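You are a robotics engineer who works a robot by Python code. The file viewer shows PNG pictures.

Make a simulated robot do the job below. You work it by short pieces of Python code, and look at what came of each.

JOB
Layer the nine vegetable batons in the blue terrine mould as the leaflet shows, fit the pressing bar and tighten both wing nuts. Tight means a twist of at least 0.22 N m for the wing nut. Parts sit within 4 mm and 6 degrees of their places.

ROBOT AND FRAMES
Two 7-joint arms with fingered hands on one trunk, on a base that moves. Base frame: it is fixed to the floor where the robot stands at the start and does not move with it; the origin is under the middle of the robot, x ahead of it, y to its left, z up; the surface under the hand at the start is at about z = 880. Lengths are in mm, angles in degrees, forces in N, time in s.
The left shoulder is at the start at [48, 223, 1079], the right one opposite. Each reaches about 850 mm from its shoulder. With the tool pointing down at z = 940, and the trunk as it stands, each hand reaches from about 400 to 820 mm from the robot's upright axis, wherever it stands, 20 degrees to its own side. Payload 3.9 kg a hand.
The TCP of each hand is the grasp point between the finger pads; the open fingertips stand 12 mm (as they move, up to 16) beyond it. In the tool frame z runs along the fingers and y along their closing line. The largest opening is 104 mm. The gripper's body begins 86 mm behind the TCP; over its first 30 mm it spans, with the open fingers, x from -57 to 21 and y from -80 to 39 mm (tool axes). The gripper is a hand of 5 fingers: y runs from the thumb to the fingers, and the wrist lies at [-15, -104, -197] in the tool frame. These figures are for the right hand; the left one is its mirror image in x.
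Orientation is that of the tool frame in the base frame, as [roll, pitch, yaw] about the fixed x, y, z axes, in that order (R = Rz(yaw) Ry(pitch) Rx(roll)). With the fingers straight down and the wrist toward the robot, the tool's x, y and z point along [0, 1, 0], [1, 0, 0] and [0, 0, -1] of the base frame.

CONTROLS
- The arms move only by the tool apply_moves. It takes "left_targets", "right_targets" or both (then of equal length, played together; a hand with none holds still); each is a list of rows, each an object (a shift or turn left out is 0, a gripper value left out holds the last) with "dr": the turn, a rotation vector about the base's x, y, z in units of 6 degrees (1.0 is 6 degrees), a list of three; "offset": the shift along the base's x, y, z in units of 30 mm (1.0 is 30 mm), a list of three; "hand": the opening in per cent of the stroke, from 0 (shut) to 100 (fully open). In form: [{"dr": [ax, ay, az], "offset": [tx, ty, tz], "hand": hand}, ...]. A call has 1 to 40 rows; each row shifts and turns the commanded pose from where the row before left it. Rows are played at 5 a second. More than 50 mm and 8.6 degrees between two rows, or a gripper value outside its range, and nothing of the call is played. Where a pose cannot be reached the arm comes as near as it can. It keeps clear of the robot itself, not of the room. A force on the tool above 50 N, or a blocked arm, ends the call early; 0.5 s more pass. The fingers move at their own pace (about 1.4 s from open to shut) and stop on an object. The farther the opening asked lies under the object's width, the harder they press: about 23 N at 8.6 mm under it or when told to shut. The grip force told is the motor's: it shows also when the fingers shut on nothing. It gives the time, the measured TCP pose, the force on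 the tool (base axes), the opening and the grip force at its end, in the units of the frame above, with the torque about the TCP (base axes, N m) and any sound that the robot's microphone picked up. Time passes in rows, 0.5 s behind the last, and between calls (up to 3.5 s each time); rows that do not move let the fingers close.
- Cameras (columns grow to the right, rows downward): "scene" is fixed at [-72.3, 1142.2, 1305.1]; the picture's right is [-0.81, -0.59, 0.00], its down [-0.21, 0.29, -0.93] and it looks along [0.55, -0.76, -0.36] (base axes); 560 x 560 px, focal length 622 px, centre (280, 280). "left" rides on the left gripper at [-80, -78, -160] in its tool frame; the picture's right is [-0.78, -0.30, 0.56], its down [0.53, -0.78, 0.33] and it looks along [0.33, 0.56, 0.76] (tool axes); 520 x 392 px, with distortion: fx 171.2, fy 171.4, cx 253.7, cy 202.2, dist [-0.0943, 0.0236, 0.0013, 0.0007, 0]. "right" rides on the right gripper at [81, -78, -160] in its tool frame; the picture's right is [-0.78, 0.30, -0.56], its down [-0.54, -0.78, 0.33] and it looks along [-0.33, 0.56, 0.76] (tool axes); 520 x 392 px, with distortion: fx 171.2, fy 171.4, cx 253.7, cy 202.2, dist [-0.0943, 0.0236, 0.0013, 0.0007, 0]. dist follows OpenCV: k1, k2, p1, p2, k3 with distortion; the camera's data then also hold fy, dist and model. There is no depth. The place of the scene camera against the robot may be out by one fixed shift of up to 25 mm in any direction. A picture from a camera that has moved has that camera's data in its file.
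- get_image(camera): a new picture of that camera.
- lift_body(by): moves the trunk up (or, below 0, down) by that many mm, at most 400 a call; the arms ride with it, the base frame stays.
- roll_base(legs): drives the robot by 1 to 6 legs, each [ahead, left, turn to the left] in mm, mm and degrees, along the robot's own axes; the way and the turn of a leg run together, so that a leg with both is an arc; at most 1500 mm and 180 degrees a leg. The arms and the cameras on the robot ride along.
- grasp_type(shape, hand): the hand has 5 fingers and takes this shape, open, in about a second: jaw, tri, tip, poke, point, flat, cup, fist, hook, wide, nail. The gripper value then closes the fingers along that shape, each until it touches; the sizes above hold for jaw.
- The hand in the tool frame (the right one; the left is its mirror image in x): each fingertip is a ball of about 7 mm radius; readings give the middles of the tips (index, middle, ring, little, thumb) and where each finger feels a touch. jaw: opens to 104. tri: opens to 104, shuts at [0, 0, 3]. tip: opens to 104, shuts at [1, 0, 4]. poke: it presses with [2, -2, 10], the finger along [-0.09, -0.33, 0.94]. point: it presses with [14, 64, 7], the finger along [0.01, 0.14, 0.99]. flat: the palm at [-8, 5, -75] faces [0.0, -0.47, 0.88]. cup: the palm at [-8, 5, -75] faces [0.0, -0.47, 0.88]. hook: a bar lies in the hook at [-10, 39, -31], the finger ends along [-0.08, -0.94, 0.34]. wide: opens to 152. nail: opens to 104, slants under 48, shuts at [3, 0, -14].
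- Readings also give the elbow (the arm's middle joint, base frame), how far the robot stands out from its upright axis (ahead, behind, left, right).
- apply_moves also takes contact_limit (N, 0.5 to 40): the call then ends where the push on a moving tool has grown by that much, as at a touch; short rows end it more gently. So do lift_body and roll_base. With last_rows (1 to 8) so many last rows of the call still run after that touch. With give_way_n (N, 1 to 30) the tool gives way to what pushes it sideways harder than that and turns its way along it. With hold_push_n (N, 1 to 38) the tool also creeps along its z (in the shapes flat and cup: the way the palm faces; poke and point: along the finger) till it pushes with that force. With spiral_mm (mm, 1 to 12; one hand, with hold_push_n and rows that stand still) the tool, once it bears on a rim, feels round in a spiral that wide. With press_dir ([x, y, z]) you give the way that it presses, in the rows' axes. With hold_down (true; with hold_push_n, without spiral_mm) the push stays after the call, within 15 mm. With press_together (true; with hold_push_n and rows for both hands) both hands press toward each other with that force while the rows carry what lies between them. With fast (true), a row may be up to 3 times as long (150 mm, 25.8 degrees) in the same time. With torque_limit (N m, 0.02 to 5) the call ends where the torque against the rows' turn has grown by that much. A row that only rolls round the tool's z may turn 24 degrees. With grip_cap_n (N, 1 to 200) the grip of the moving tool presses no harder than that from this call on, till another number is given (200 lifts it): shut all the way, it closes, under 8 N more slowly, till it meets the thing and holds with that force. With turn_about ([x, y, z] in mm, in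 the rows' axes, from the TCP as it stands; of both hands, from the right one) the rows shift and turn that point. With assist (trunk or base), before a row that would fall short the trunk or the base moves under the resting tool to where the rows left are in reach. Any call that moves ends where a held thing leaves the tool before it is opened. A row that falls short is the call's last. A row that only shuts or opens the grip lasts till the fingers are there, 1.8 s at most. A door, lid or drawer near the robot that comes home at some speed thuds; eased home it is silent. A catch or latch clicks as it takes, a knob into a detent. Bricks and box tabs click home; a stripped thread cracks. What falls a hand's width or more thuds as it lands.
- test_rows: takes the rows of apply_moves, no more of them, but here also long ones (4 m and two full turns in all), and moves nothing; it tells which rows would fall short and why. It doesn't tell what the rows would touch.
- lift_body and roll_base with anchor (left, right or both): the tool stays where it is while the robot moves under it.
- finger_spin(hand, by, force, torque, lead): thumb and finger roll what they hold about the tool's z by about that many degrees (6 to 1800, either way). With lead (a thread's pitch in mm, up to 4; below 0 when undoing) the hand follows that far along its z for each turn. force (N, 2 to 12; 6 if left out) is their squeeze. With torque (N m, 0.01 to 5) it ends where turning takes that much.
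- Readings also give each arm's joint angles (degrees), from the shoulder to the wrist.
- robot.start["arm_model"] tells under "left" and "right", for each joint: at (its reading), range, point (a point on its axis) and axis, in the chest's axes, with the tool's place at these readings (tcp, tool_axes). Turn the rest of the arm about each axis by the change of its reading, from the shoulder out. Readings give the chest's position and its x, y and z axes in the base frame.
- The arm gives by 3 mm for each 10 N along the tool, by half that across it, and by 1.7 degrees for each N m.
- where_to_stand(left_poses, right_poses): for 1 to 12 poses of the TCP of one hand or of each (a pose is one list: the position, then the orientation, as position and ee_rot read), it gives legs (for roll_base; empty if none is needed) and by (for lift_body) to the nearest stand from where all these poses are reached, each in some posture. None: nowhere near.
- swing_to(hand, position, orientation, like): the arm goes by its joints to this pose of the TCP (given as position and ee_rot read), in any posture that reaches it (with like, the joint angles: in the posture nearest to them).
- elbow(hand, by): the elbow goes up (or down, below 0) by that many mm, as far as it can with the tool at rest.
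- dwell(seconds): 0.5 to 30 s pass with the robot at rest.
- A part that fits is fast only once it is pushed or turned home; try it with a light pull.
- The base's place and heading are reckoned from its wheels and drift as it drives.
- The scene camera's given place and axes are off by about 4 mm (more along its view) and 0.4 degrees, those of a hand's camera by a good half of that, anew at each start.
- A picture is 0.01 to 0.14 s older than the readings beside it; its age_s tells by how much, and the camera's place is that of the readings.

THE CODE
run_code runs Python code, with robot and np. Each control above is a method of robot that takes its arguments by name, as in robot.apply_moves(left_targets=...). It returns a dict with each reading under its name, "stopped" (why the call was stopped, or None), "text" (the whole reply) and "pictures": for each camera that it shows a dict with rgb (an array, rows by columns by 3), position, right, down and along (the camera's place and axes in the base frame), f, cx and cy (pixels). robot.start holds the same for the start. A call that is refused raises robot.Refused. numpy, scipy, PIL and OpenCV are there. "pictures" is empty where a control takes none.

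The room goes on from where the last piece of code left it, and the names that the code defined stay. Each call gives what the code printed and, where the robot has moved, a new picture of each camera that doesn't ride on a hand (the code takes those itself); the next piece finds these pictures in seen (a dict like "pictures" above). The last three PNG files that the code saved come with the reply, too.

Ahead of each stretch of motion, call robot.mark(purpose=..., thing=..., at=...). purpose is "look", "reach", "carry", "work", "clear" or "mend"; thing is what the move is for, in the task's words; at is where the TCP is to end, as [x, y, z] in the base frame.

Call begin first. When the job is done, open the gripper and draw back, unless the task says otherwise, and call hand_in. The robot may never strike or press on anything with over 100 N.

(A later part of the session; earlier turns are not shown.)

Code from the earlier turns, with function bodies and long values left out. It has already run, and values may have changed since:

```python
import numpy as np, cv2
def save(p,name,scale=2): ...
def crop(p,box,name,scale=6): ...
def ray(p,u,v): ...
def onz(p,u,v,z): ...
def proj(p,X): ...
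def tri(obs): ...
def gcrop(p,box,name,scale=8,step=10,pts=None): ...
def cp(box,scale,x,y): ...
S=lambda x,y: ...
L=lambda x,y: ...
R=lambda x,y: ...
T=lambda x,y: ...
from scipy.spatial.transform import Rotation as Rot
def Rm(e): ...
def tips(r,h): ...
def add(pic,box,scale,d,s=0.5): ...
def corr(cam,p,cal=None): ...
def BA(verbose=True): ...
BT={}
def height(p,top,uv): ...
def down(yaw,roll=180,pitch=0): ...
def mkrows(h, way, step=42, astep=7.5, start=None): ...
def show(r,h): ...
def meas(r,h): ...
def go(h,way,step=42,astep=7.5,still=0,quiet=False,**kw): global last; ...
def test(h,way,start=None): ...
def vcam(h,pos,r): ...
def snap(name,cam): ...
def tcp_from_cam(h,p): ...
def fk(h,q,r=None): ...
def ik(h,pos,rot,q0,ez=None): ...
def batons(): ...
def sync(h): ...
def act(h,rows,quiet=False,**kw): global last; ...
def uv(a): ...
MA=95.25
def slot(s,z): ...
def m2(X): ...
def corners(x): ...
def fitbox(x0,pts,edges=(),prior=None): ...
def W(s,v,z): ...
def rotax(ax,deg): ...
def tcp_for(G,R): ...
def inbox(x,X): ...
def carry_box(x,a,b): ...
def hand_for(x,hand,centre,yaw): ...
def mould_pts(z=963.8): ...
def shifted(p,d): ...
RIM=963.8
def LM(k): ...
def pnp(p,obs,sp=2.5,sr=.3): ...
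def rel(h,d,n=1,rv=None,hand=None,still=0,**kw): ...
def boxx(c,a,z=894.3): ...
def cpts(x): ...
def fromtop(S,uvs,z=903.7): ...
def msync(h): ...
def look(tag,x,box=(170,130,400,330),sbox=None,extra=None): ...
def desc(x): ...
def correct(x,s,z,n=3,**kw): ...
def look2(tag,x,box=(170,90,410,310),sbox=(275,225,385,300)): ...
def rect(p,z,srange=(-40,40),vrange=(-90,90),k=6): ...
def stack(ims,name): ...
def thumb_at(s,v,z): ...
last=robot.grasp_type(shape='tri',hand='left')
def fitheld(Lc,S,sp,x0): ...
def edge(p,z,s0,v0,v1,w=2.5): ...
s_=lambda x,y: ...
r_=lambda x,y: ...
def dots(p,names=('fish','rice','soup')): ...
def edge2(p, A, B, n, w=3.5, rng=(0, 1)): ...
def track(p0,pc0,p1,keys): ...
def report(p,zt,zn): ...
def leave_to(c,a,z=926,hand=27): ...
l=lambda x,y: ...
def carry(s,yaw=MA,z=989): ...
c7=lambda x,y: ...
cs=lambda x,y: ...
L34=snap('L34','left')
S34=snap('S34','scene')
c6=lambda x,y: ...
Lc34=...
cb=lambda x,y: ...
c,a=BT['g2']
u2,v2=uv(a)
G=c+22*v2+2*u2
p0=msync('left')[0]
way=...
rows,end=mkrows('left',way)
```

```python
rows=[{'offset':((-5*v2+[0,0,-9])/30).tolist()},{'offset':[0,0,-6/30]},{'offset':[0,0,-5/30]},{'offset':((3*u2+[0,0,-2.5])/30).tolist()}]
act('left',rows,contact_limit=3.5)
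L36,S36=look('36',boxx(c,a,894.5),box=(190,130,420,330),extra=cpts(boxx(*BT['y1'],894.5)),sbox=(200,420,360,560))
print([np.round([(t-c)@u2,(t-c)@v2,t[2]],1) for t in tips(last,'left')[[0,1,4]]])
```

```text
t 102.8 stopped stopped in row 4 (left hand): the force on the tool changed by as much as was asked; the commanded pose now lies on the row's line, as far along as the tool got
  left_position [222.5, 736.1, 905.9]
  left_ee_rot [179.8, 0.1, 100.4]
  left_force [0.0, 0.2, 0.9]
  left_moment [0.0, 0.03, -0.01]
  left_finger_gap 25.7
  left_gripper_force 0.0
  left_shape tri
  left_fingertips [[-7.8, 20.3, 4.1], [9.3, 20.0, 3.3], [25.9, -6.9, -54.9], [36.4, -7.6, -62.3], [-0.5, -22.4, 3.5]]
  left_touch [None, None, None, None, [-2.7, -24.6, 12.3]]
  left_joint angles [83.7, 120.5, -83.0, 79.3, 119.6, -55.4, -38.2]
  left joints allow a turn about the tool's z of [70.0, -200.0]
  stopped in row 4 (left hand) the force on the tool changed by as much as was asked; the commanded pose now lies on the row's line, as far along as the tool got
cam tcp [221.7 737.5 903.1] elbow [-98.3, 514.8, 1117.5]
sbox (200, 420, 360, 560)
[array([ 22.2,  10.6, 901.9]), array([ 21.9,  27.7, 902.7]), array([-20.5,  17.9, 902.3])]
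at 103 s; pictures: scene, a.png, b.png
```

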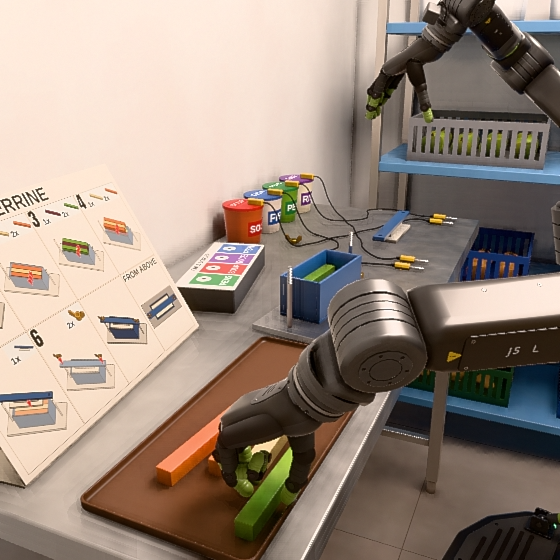

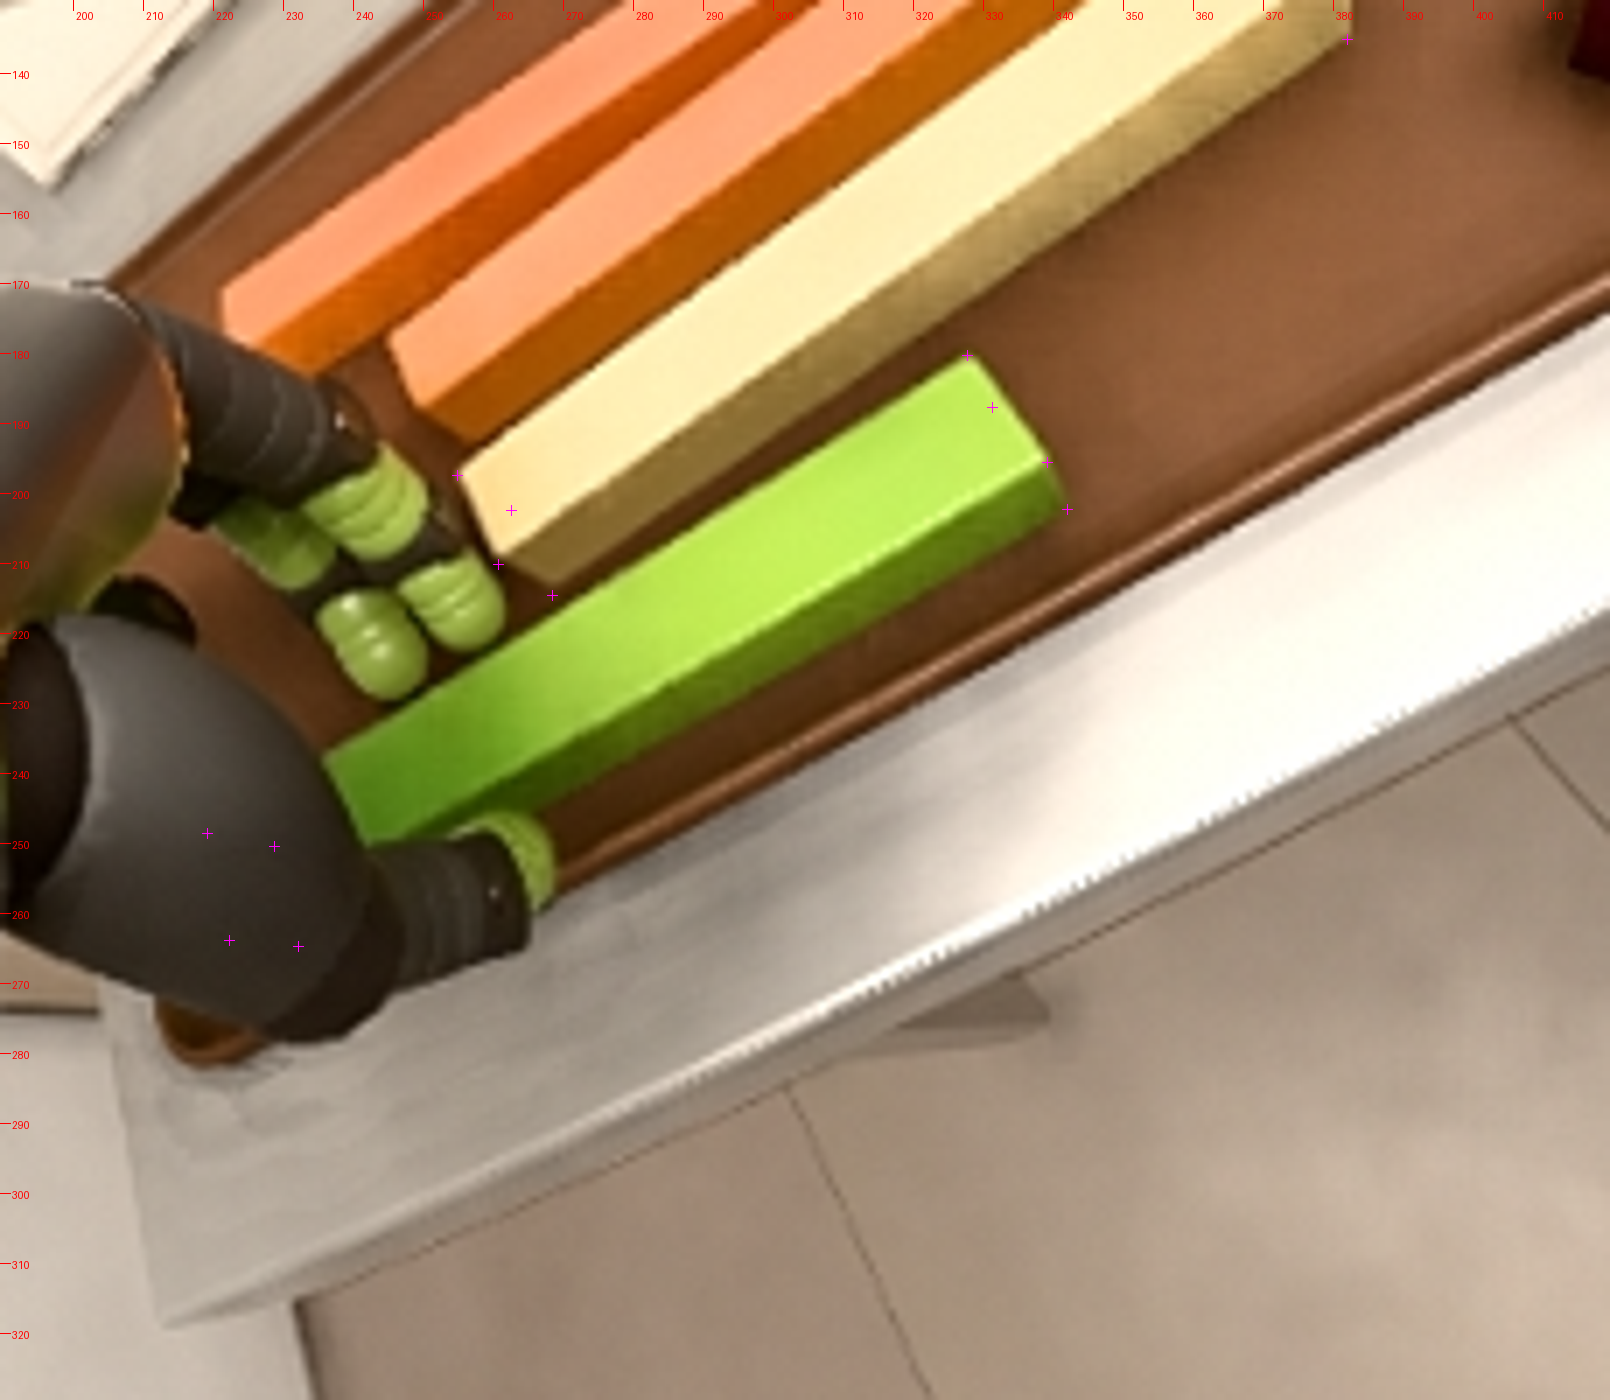

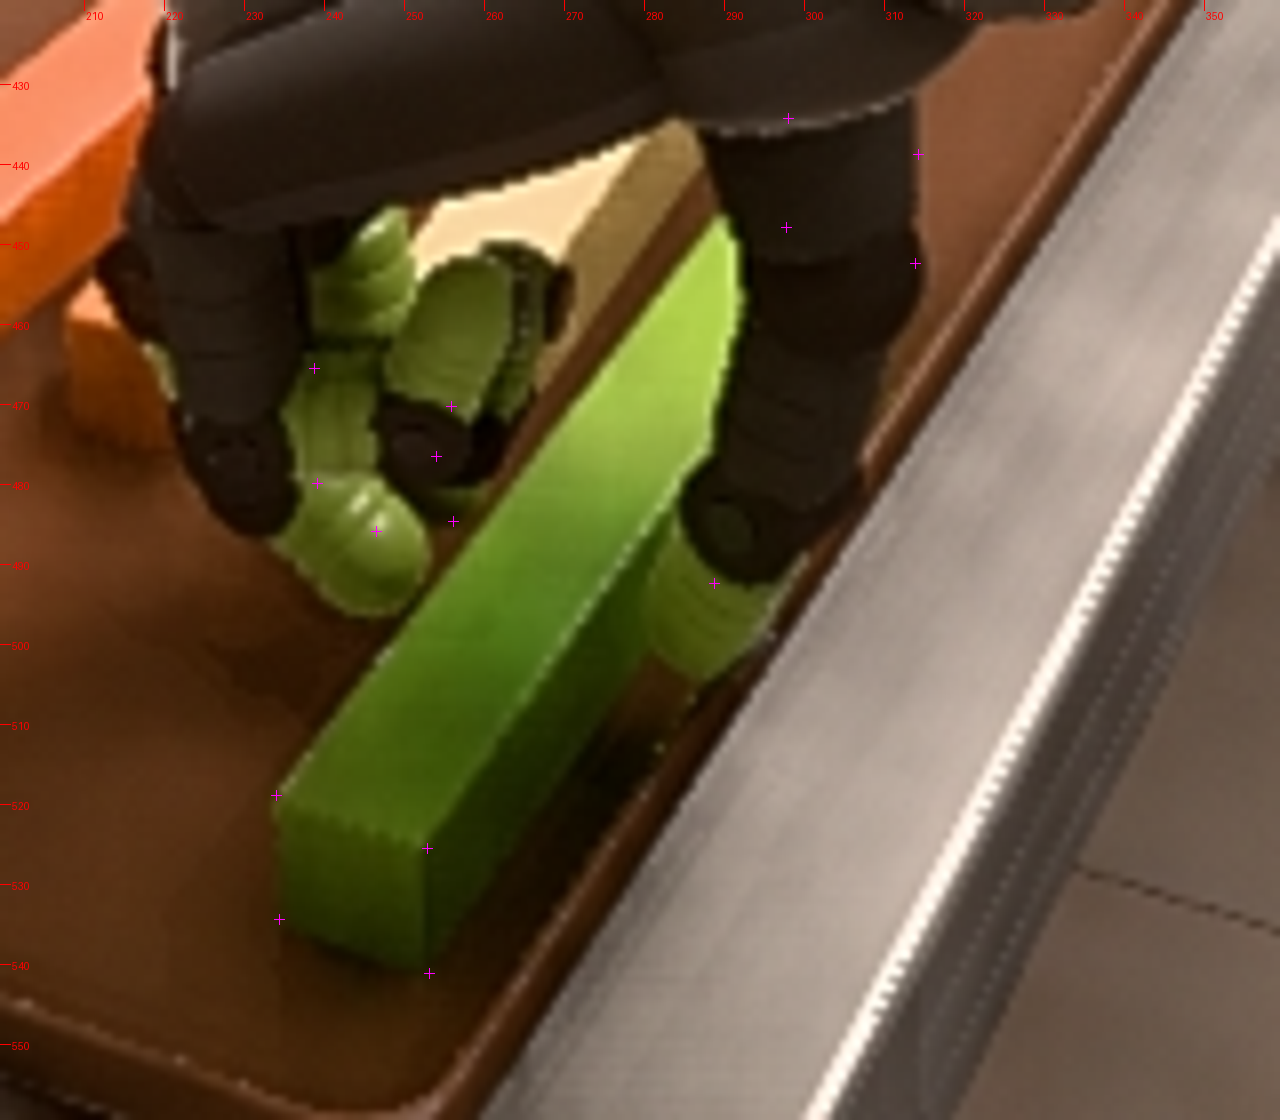

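```python
rows=[{'offset':((5*u2+[0,0,0.8])/30).tolist()},{'offset':((2*u2+[0,0,-2.5])/30).tolist()},{'offset':[0,0,-2.3/30]}]
act('left',rows,contact_limit=3.5)
L36,S36=look('36',boxx(c,a,894.5),box=(190,130,420,330),extra=cpts(boxx(*BT['y1'],894.5)),sbox=(200,420,360,560))
print([np.round([(t-c)@u2,(t-c)@v2,t[2]],1) for t in tips(last,'left')[[0,1,4]]])
```

```text
t 103.9 stopped None
  left_position [228.9, 736.3, 899.2]
  left_ee_rot [179.8, 0.1, 100.4]
  left_force [-0.3, -0.4, 0.6]
  left_moment [0.0, 0.0, 0.04]
  left_finger_gap 25.5
  left_gripper_force 0.0
  left_shape tri
  left_fingertips [[-7.8, 20.3, 4.1], [9.3, 20.0, 3.3], [25.9, -6.9, -54.9], [36.4, -7.6, -62.3], [0.4, -21.1, 4.1]]
  left_joint angles [83.6, 119.5, -83.5, 79.0, 119.3, -54.5, -37.7]
  left joints allow a turn about the tool's z of [70.0, -200.0]
cam tcp [230.  737.3 897.6] elbow [-94.3, 519.7, 1118.0]
sbox (200, 420, 360, 560)
[array([ 28.5,   9.6, 895.2]), array([ 28.3,  26.7, 896. ]), array([-12.9,  17.8, 895. ])]
at 104 s; pictures: scene, a.png, b.png
```

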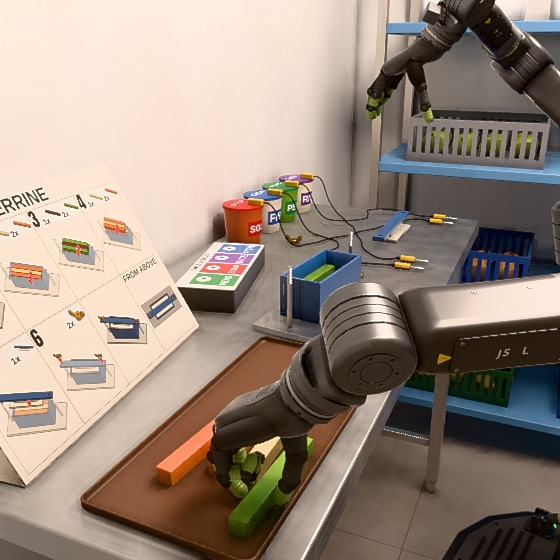

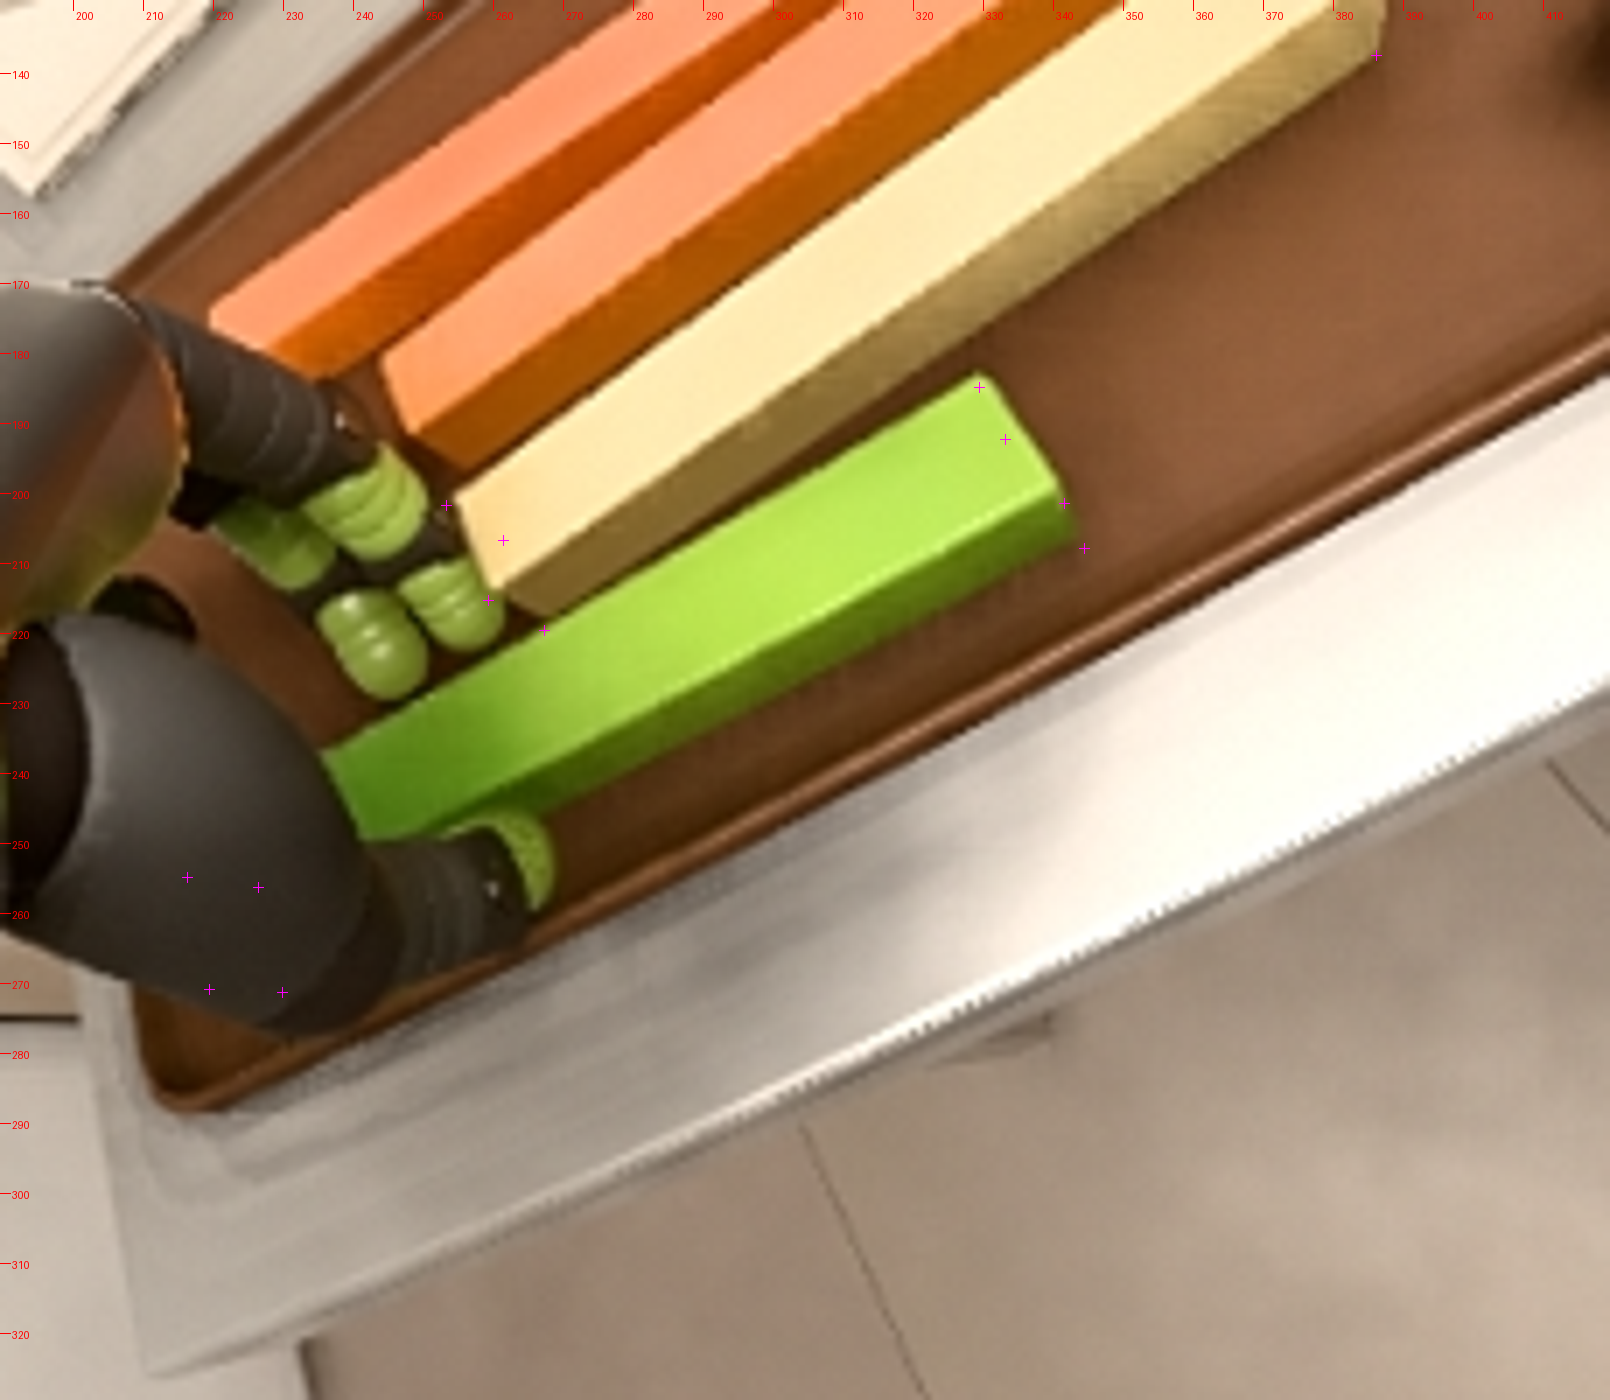

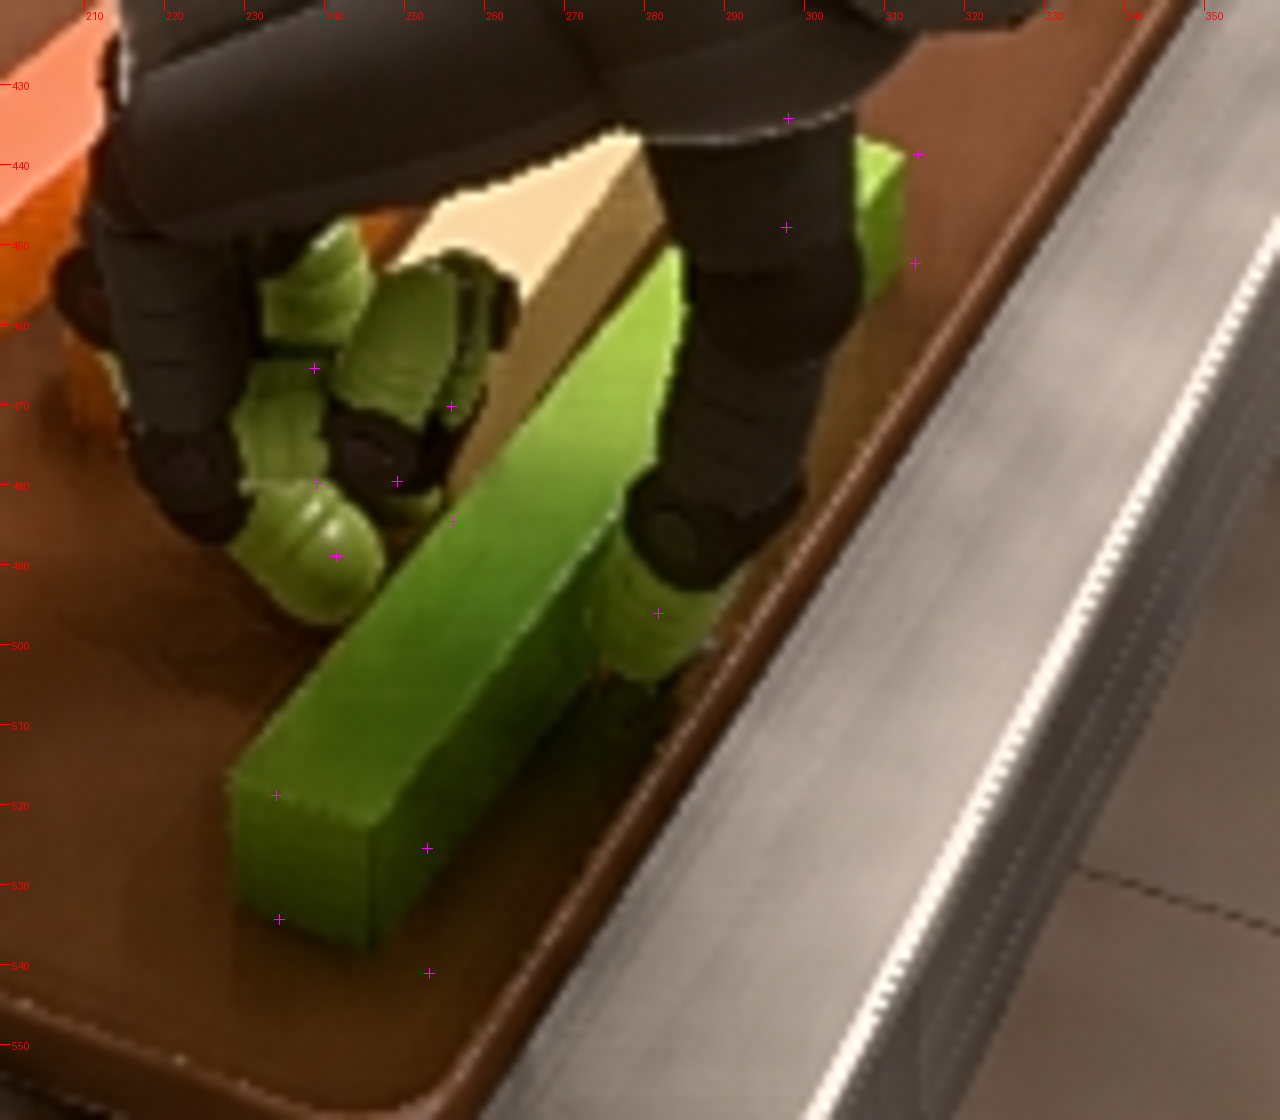

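```python
act('left',[{'hand':0}],grip_cap_n=15)
L37,S37=look('37',boxx(c+6*u2,a,894.5),box=(190,130,420,330),extra=cpts(boxx(*BT['y1'],894.5)),sbox=(200,420,360,560))
```

```text
t 104.8 stopped None
  left_position [228.7, 736.2, 899.3]
  left_ee_rot [179.7, 0.1, 100.4]
  left_force [-0.2, 0.6, 0.6]
  left_mean force [-0.23, 0.4, 0.16]
  left_moment [-0.01, -0.02, 0.04]
  left_finger_gap 14.2
  left_gripper_force 15.7
  left_shape tri
  left_fingertips [[-8.1, 15.0, 4.4], [7.3, 16.0, 3.9], [24.7, -6.8, -56.8], [36.1, -7.8, -62.4], [0.6, -16.3, 3.5]]
  left_touch [[-7.9, 8.1, 5.1], [8.6, 9.9, 3.9], None, None, [-0.1, -10.4, 2.6]]
  left_joint angles [83.6, 119.5, -83.5, 79.1, 119.3, -54.5, -37.7]
  left joints allow a turn about the tool's z of [70.0, -200.0]
cam tcp [229.9 737.2 897.7] elbow [-94.3, 519.7, 1118.0]
sbox (200, 420, 360, 560)
at 105 s; pictures: scene, a.png, b.png
```

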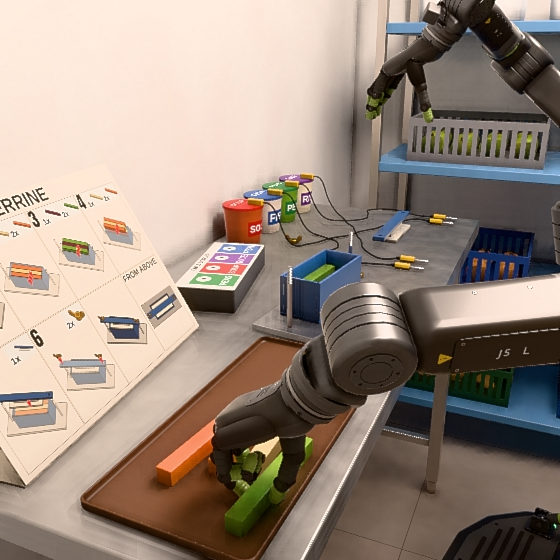

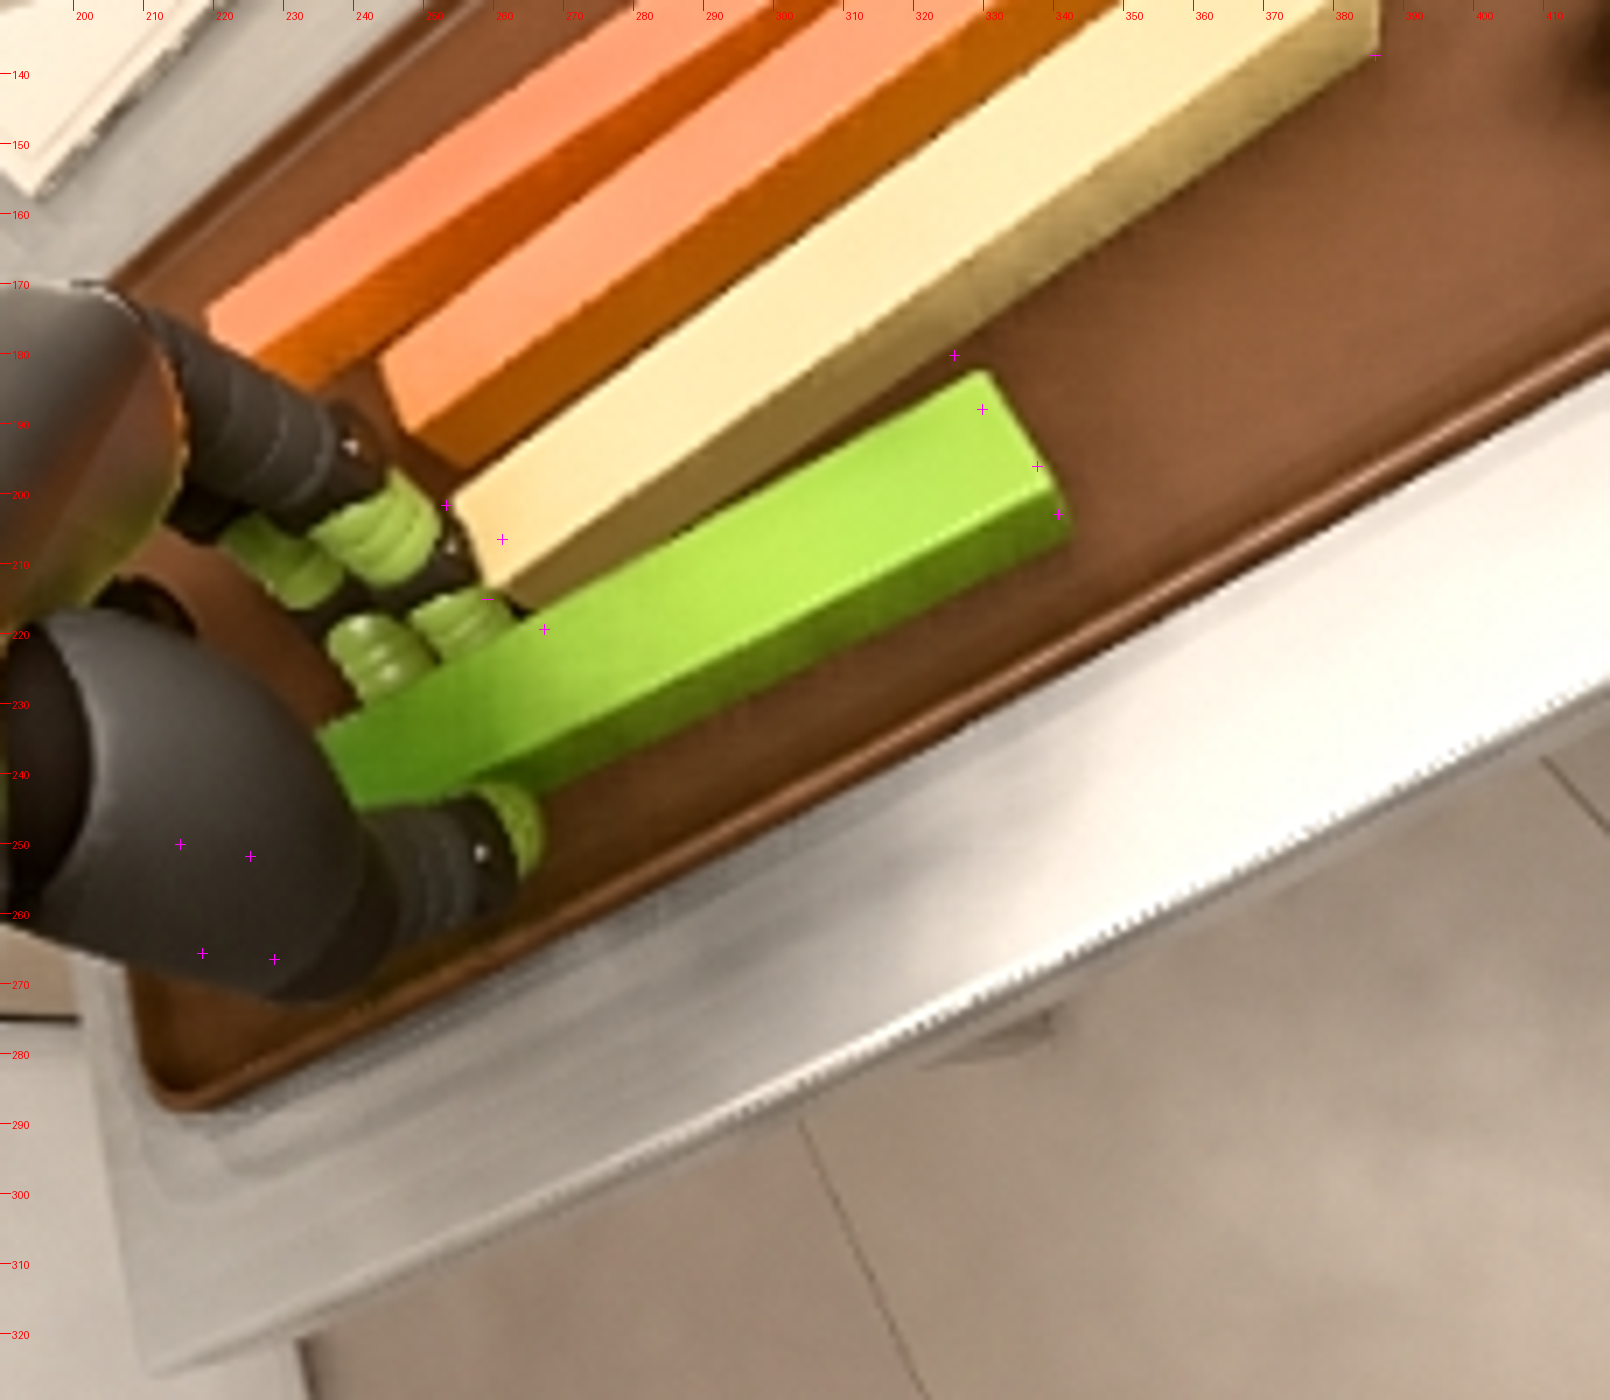

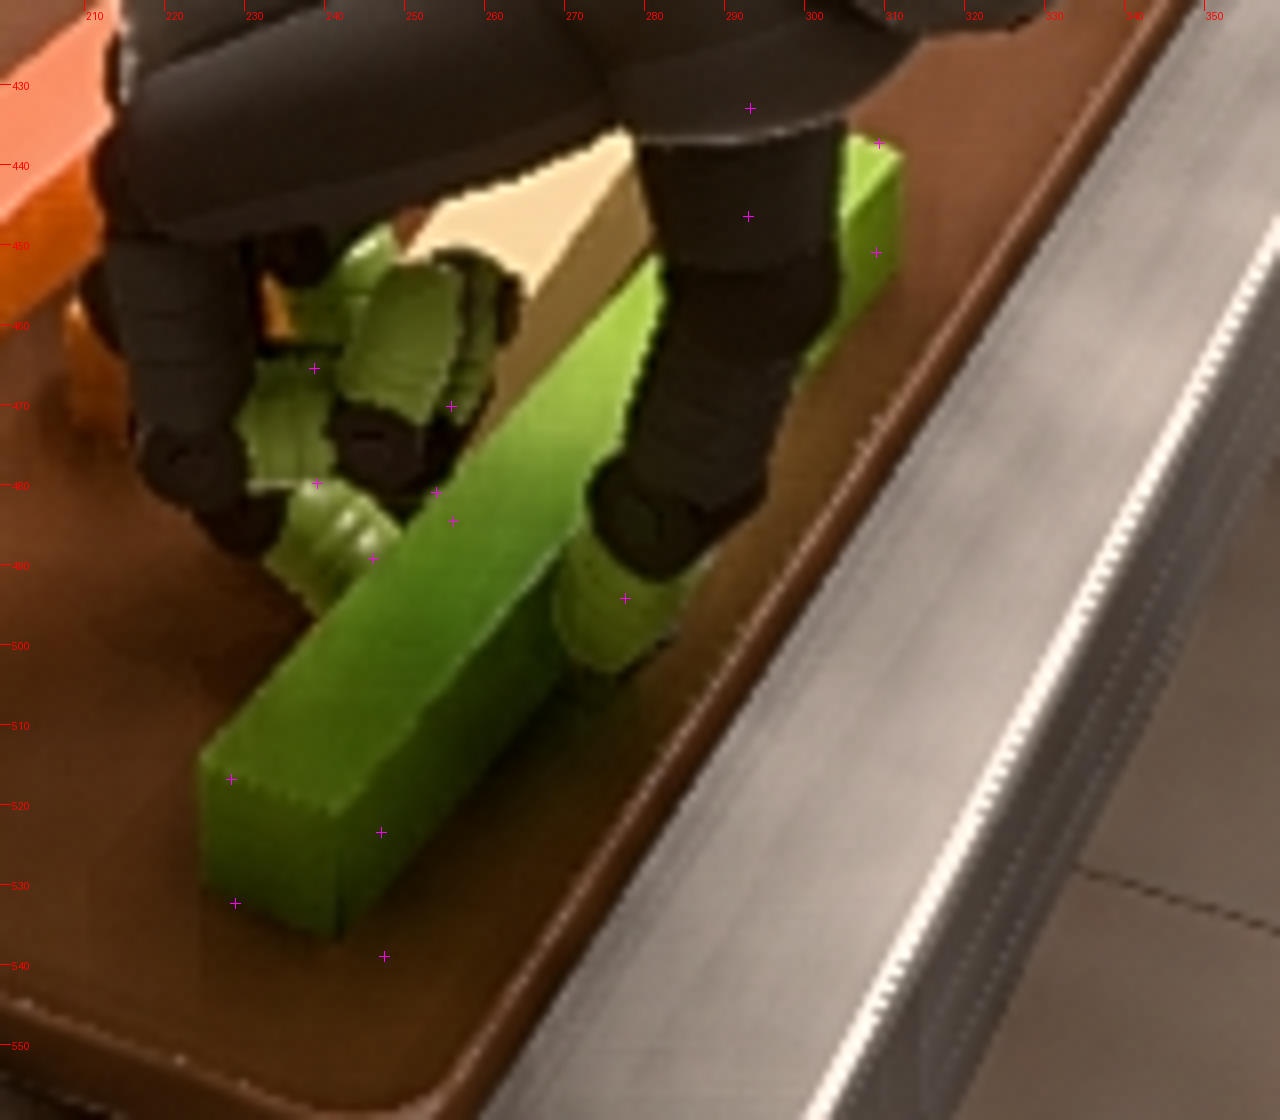

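```python
def carry(s,yaw=MA,z=989,dv=0):
    p0=msync('left')[0]
    go('left',[(p0+[0,0,45],None,None,23),(W(-25,205+dv,1030),down(yaw+2),None,38),(W(s-2,35+dv,1034),down(yaw),None,38),(W(s,1+dv,z),down(yaw),None,16)],still=2)
robot.mark(purpose='carry',thing='green baton',at=W(-21,19,978).tolist())
carry(-21,MA+2,992,18)
XP=np.r_[W(-21,0,987),0,0,np.radians(MA-90)]
L38,S38=look2('38',XP,box=(170,90,410,320),sbox=(275,215,395,300))
```

```text
t 110.1 stopped None
  left_position [423.8, 295.2, 992.3]
  left_ee_rot [179.9, 0.2, 97.4]
  left_force [0.3, -0.4, -0.2]
  left_mean force [0.26, 0.08, -0.86]
  left_moment [-0.01, -0.02, 0.03]
  left_finger_gap 14.7
  left_gripper_force 14.7
  left_shape tri
  left_fingertips [[-9.4, 14.3, 4.1], [9.6, 14.7, 4.0], [24.7, -4.3, -65.5], [36.9, -6.1, -70.1], [0.6, -14.9, 2.7]]
  left_touch [[-8.3, 9.9, 3.5], [9.0, 11.2, 3.3], None, None, [0.2, -9.9, 2.4]]
  left_joint angles [77.6, 68.4, -41.7, 130.5, 69.4, -100.2, 58.3]
  left joints allow a turn about the tool's z of [220.0, -130.0]
  rows 22 cmd [424.6 294.  992. ] err [-0.8  1.2  0.3]
at 110 s; pictures: scene, a.png, b.png
```

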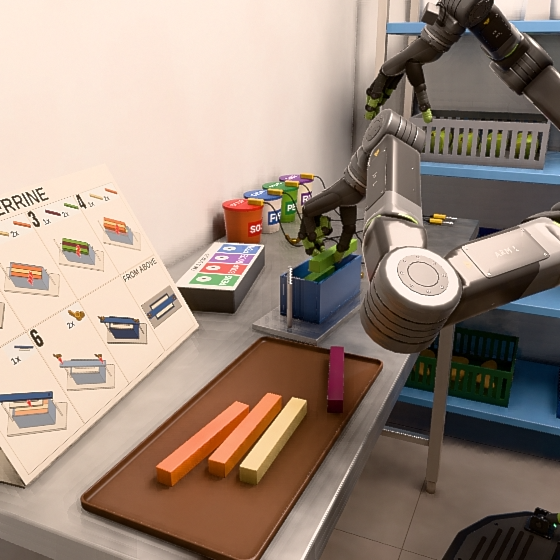

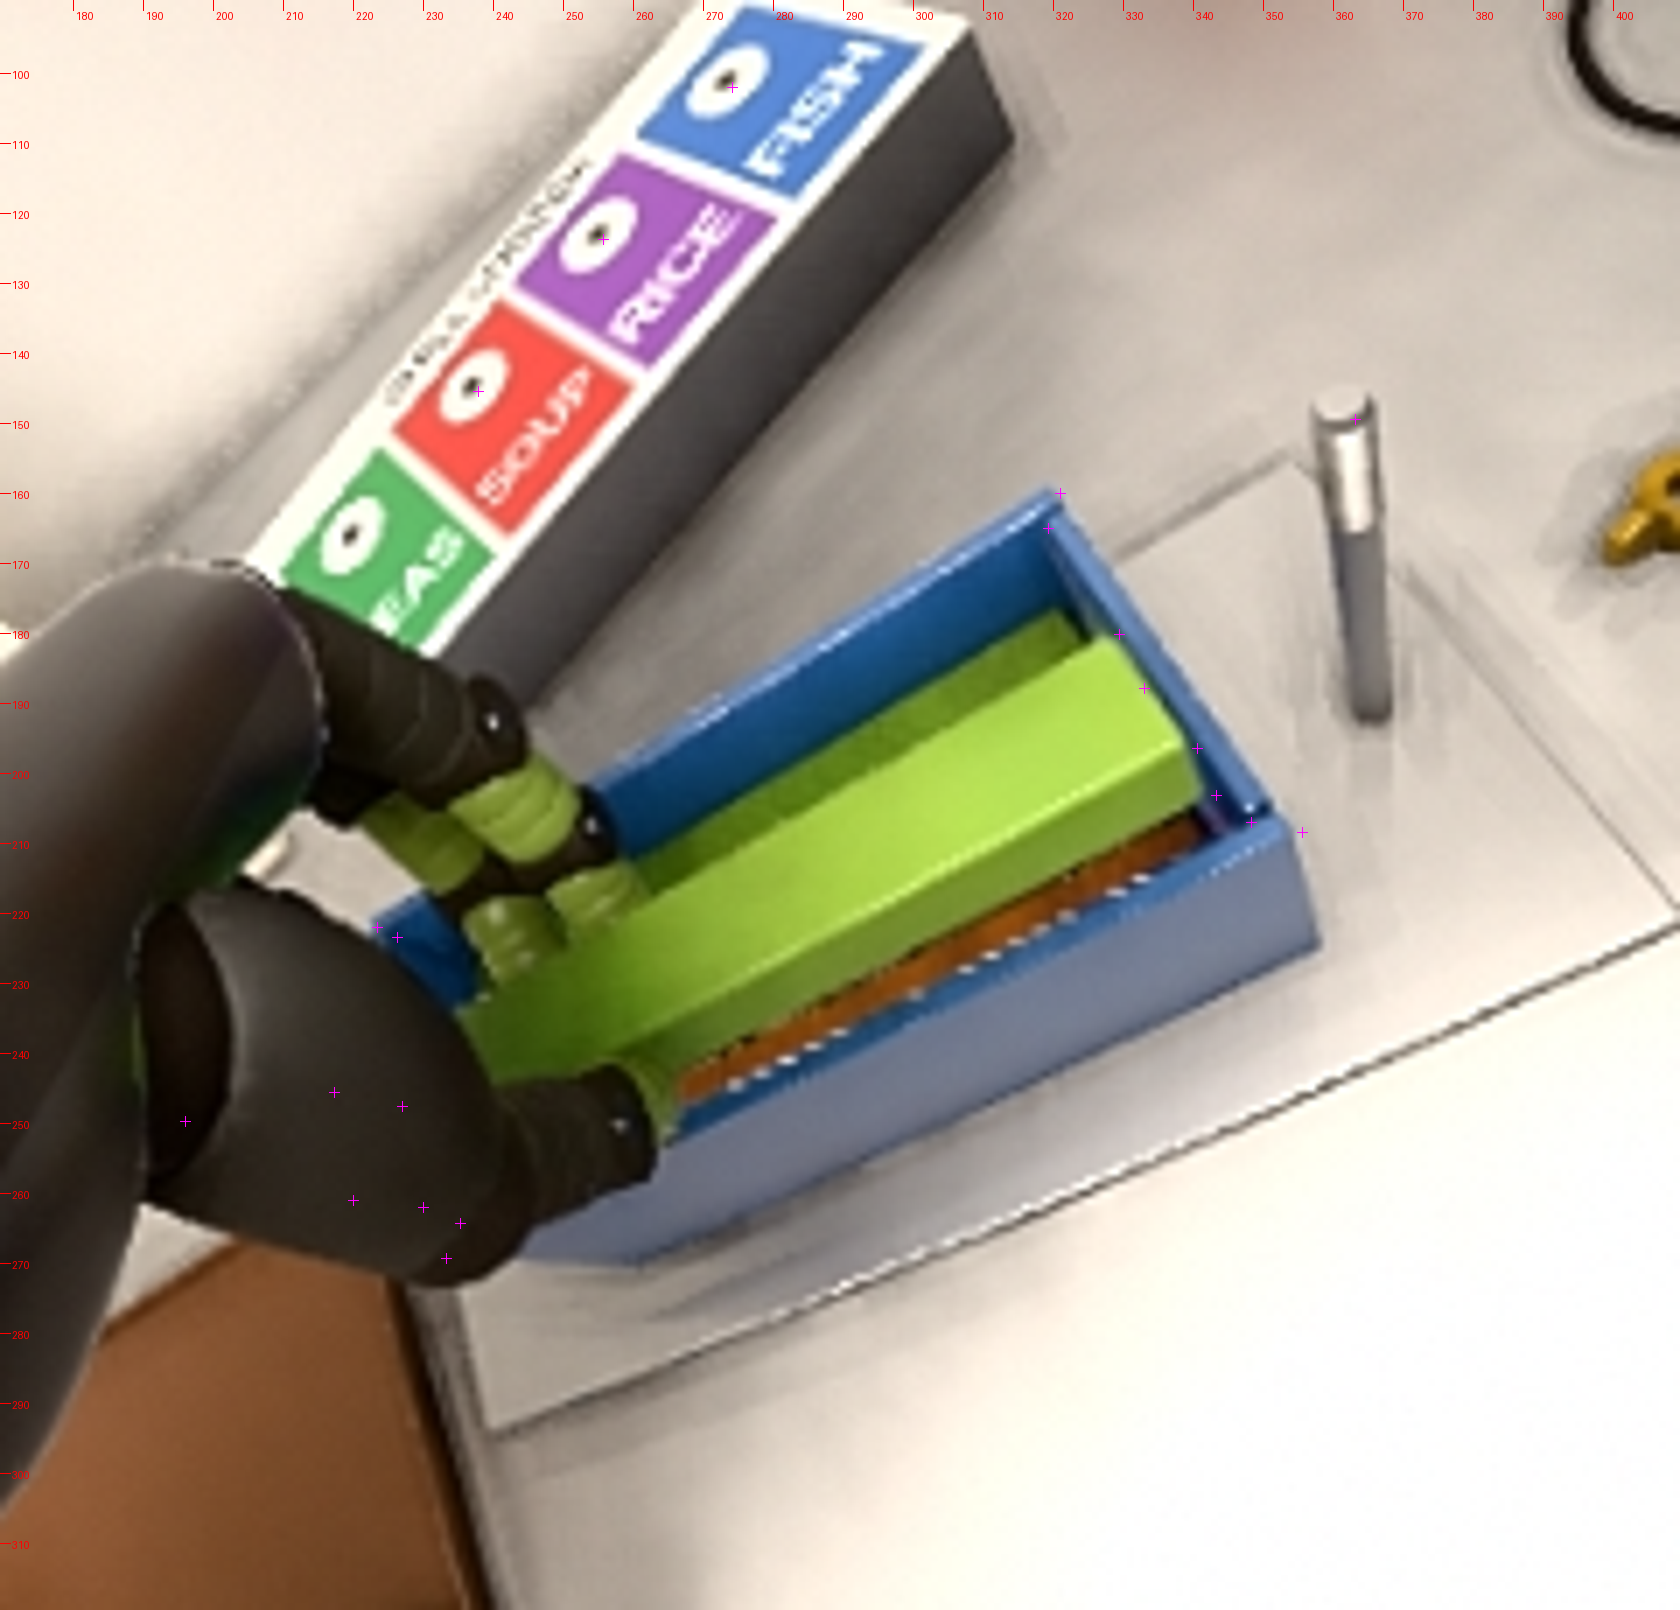

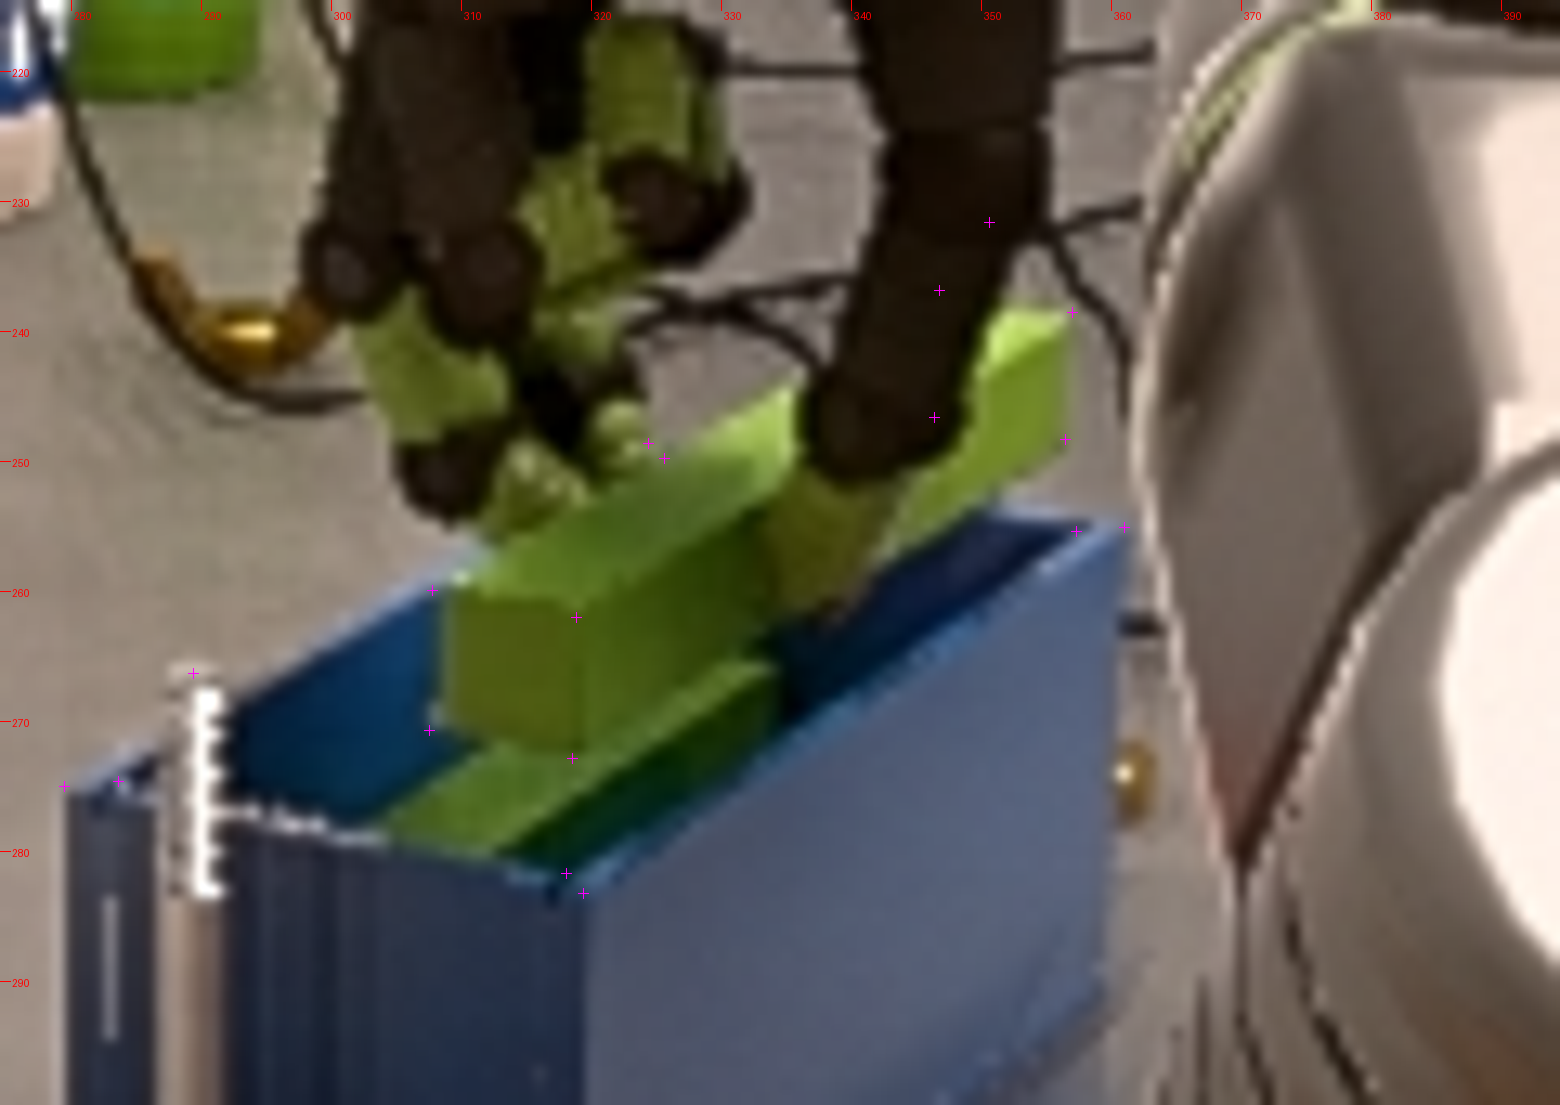

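```python
print(last['left_elbow'])
Lc38=pnp(L38,[((37,-83,RIM),c7(1049,486)),((-37,-83,RIM),c7(1287,826)),((-37,-83,891),c7(1322,944)),((-37,83,891),c7(640,1269)),((37,83,RIM),c7(370,922)),('stud-',c7(1341,408)),('fish',c7(726,81)),('rice',c7(598,234)),('soup',c7(472,386))])
INP=[((1,-1,1),c7(1110,634)),((-1,-1,1),c7(1186,738)),((-1,-1,-1),c7(1205,790))]
INE=[((1,1,1),(1,-1,1),c7(650,898)),((1,1,1),(1,-1,1),c7(465,1015)),((-1,1,1),(-1,-1,1),c7(600,1045)),((-1,1,-1),(-1,-1,-1),c7(690,1060))]
cs=lambda x,y: cp((275,215),13,x,y)
XB=fitheld(Lc38,S38,[((1,1,1),cs(442,578)),((-1,1,1),cs(585,600)),((-1,1,-1),cs(582,752)),((1,1,-1),cs(440,725)),((-1,-1,1),cs(1068,318)),((-1,-1,-1),cs(1065,447))],XP)
desc(XB); print(inbox(XB,meas(last,'left')[0]), m2(meas(last,'left')[0]))
```

```text
[177.9, 523.2, 1046.5]
pnp [-1.2 -1.8 -2.1] [0.2 0.  0. ] res [ 0.   0.   0.5 -0.   0.  -0.4 -0.7 -0.8 -0.2  0.3  0.1  0.3 -0.   0.2
 -0.1  0.1  0.1  0.2]
res [-0.2 -0.8 -0.1 -0.1  0.2  0.2 -0.4  0.4 -0.2  0.1  0.1 -0.6 -0.1 -0.
 -0.   0.2  0.1  0.2  0.   1.2 -1.4 -0.6]
s,v,z [-21.2  -0.3 986.7] roll,pitch,yaw err [2.9 1.3 0.5]
[-0.6 20.7  5.1] [-21.7  20.3 992.3]
at 110 s; pictures: none, as the robot has not moved
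```

```python
def noroll(x):
    e=Rot.from_rotvec(x[3:]).as_euler('yxz',degrees=True); e[0]=0
    return np.r_[x[:3],Rot.from_euler('yxz',e,degrees=True).as_rotvec()]
XP=correct(noroll(XB),-20.3,971.5)
L39,S39=look2('39',XP,box=(170,90,410,320),sbox=(275,215,395,300))
```

```text
t 111.3 stopped None
  left_position [426.2, 295.1, 975.1]
  left_ee_rot [-179.9, 1.4, 96.9]
  left_force [0.6, 0.6, -0.7]
  left_moment [0.01, 0.01, 0.03]
  left_finger_gap 14.7
  left_gripper_force 15.1
  left_shape tri
  left_fingertips [[-9.4, 14.3, 4.1], [9.6, 14.7, 4.0], [24.7, -4.3, -65.5], [36.9, -6.1, -70.1], [0.6, -14.9, 2.7]]
  left_touch [[-8.1, 9.6, 4.0], [9.1, 10.7, 3.8], None, None, [-1.0, -9.6, 3.2]]
  left_joint angles [74.3, 70.3, -41.8, 131.1, 68.5, -96.0, 58.3]
  left joints allow a turn about the tool's z of [220.0, -130.0]
[-19.4  20.  975.1] aim [-20.6  20.7 976.6]
at 111 s; pictures: scene, a.png, b.png
```

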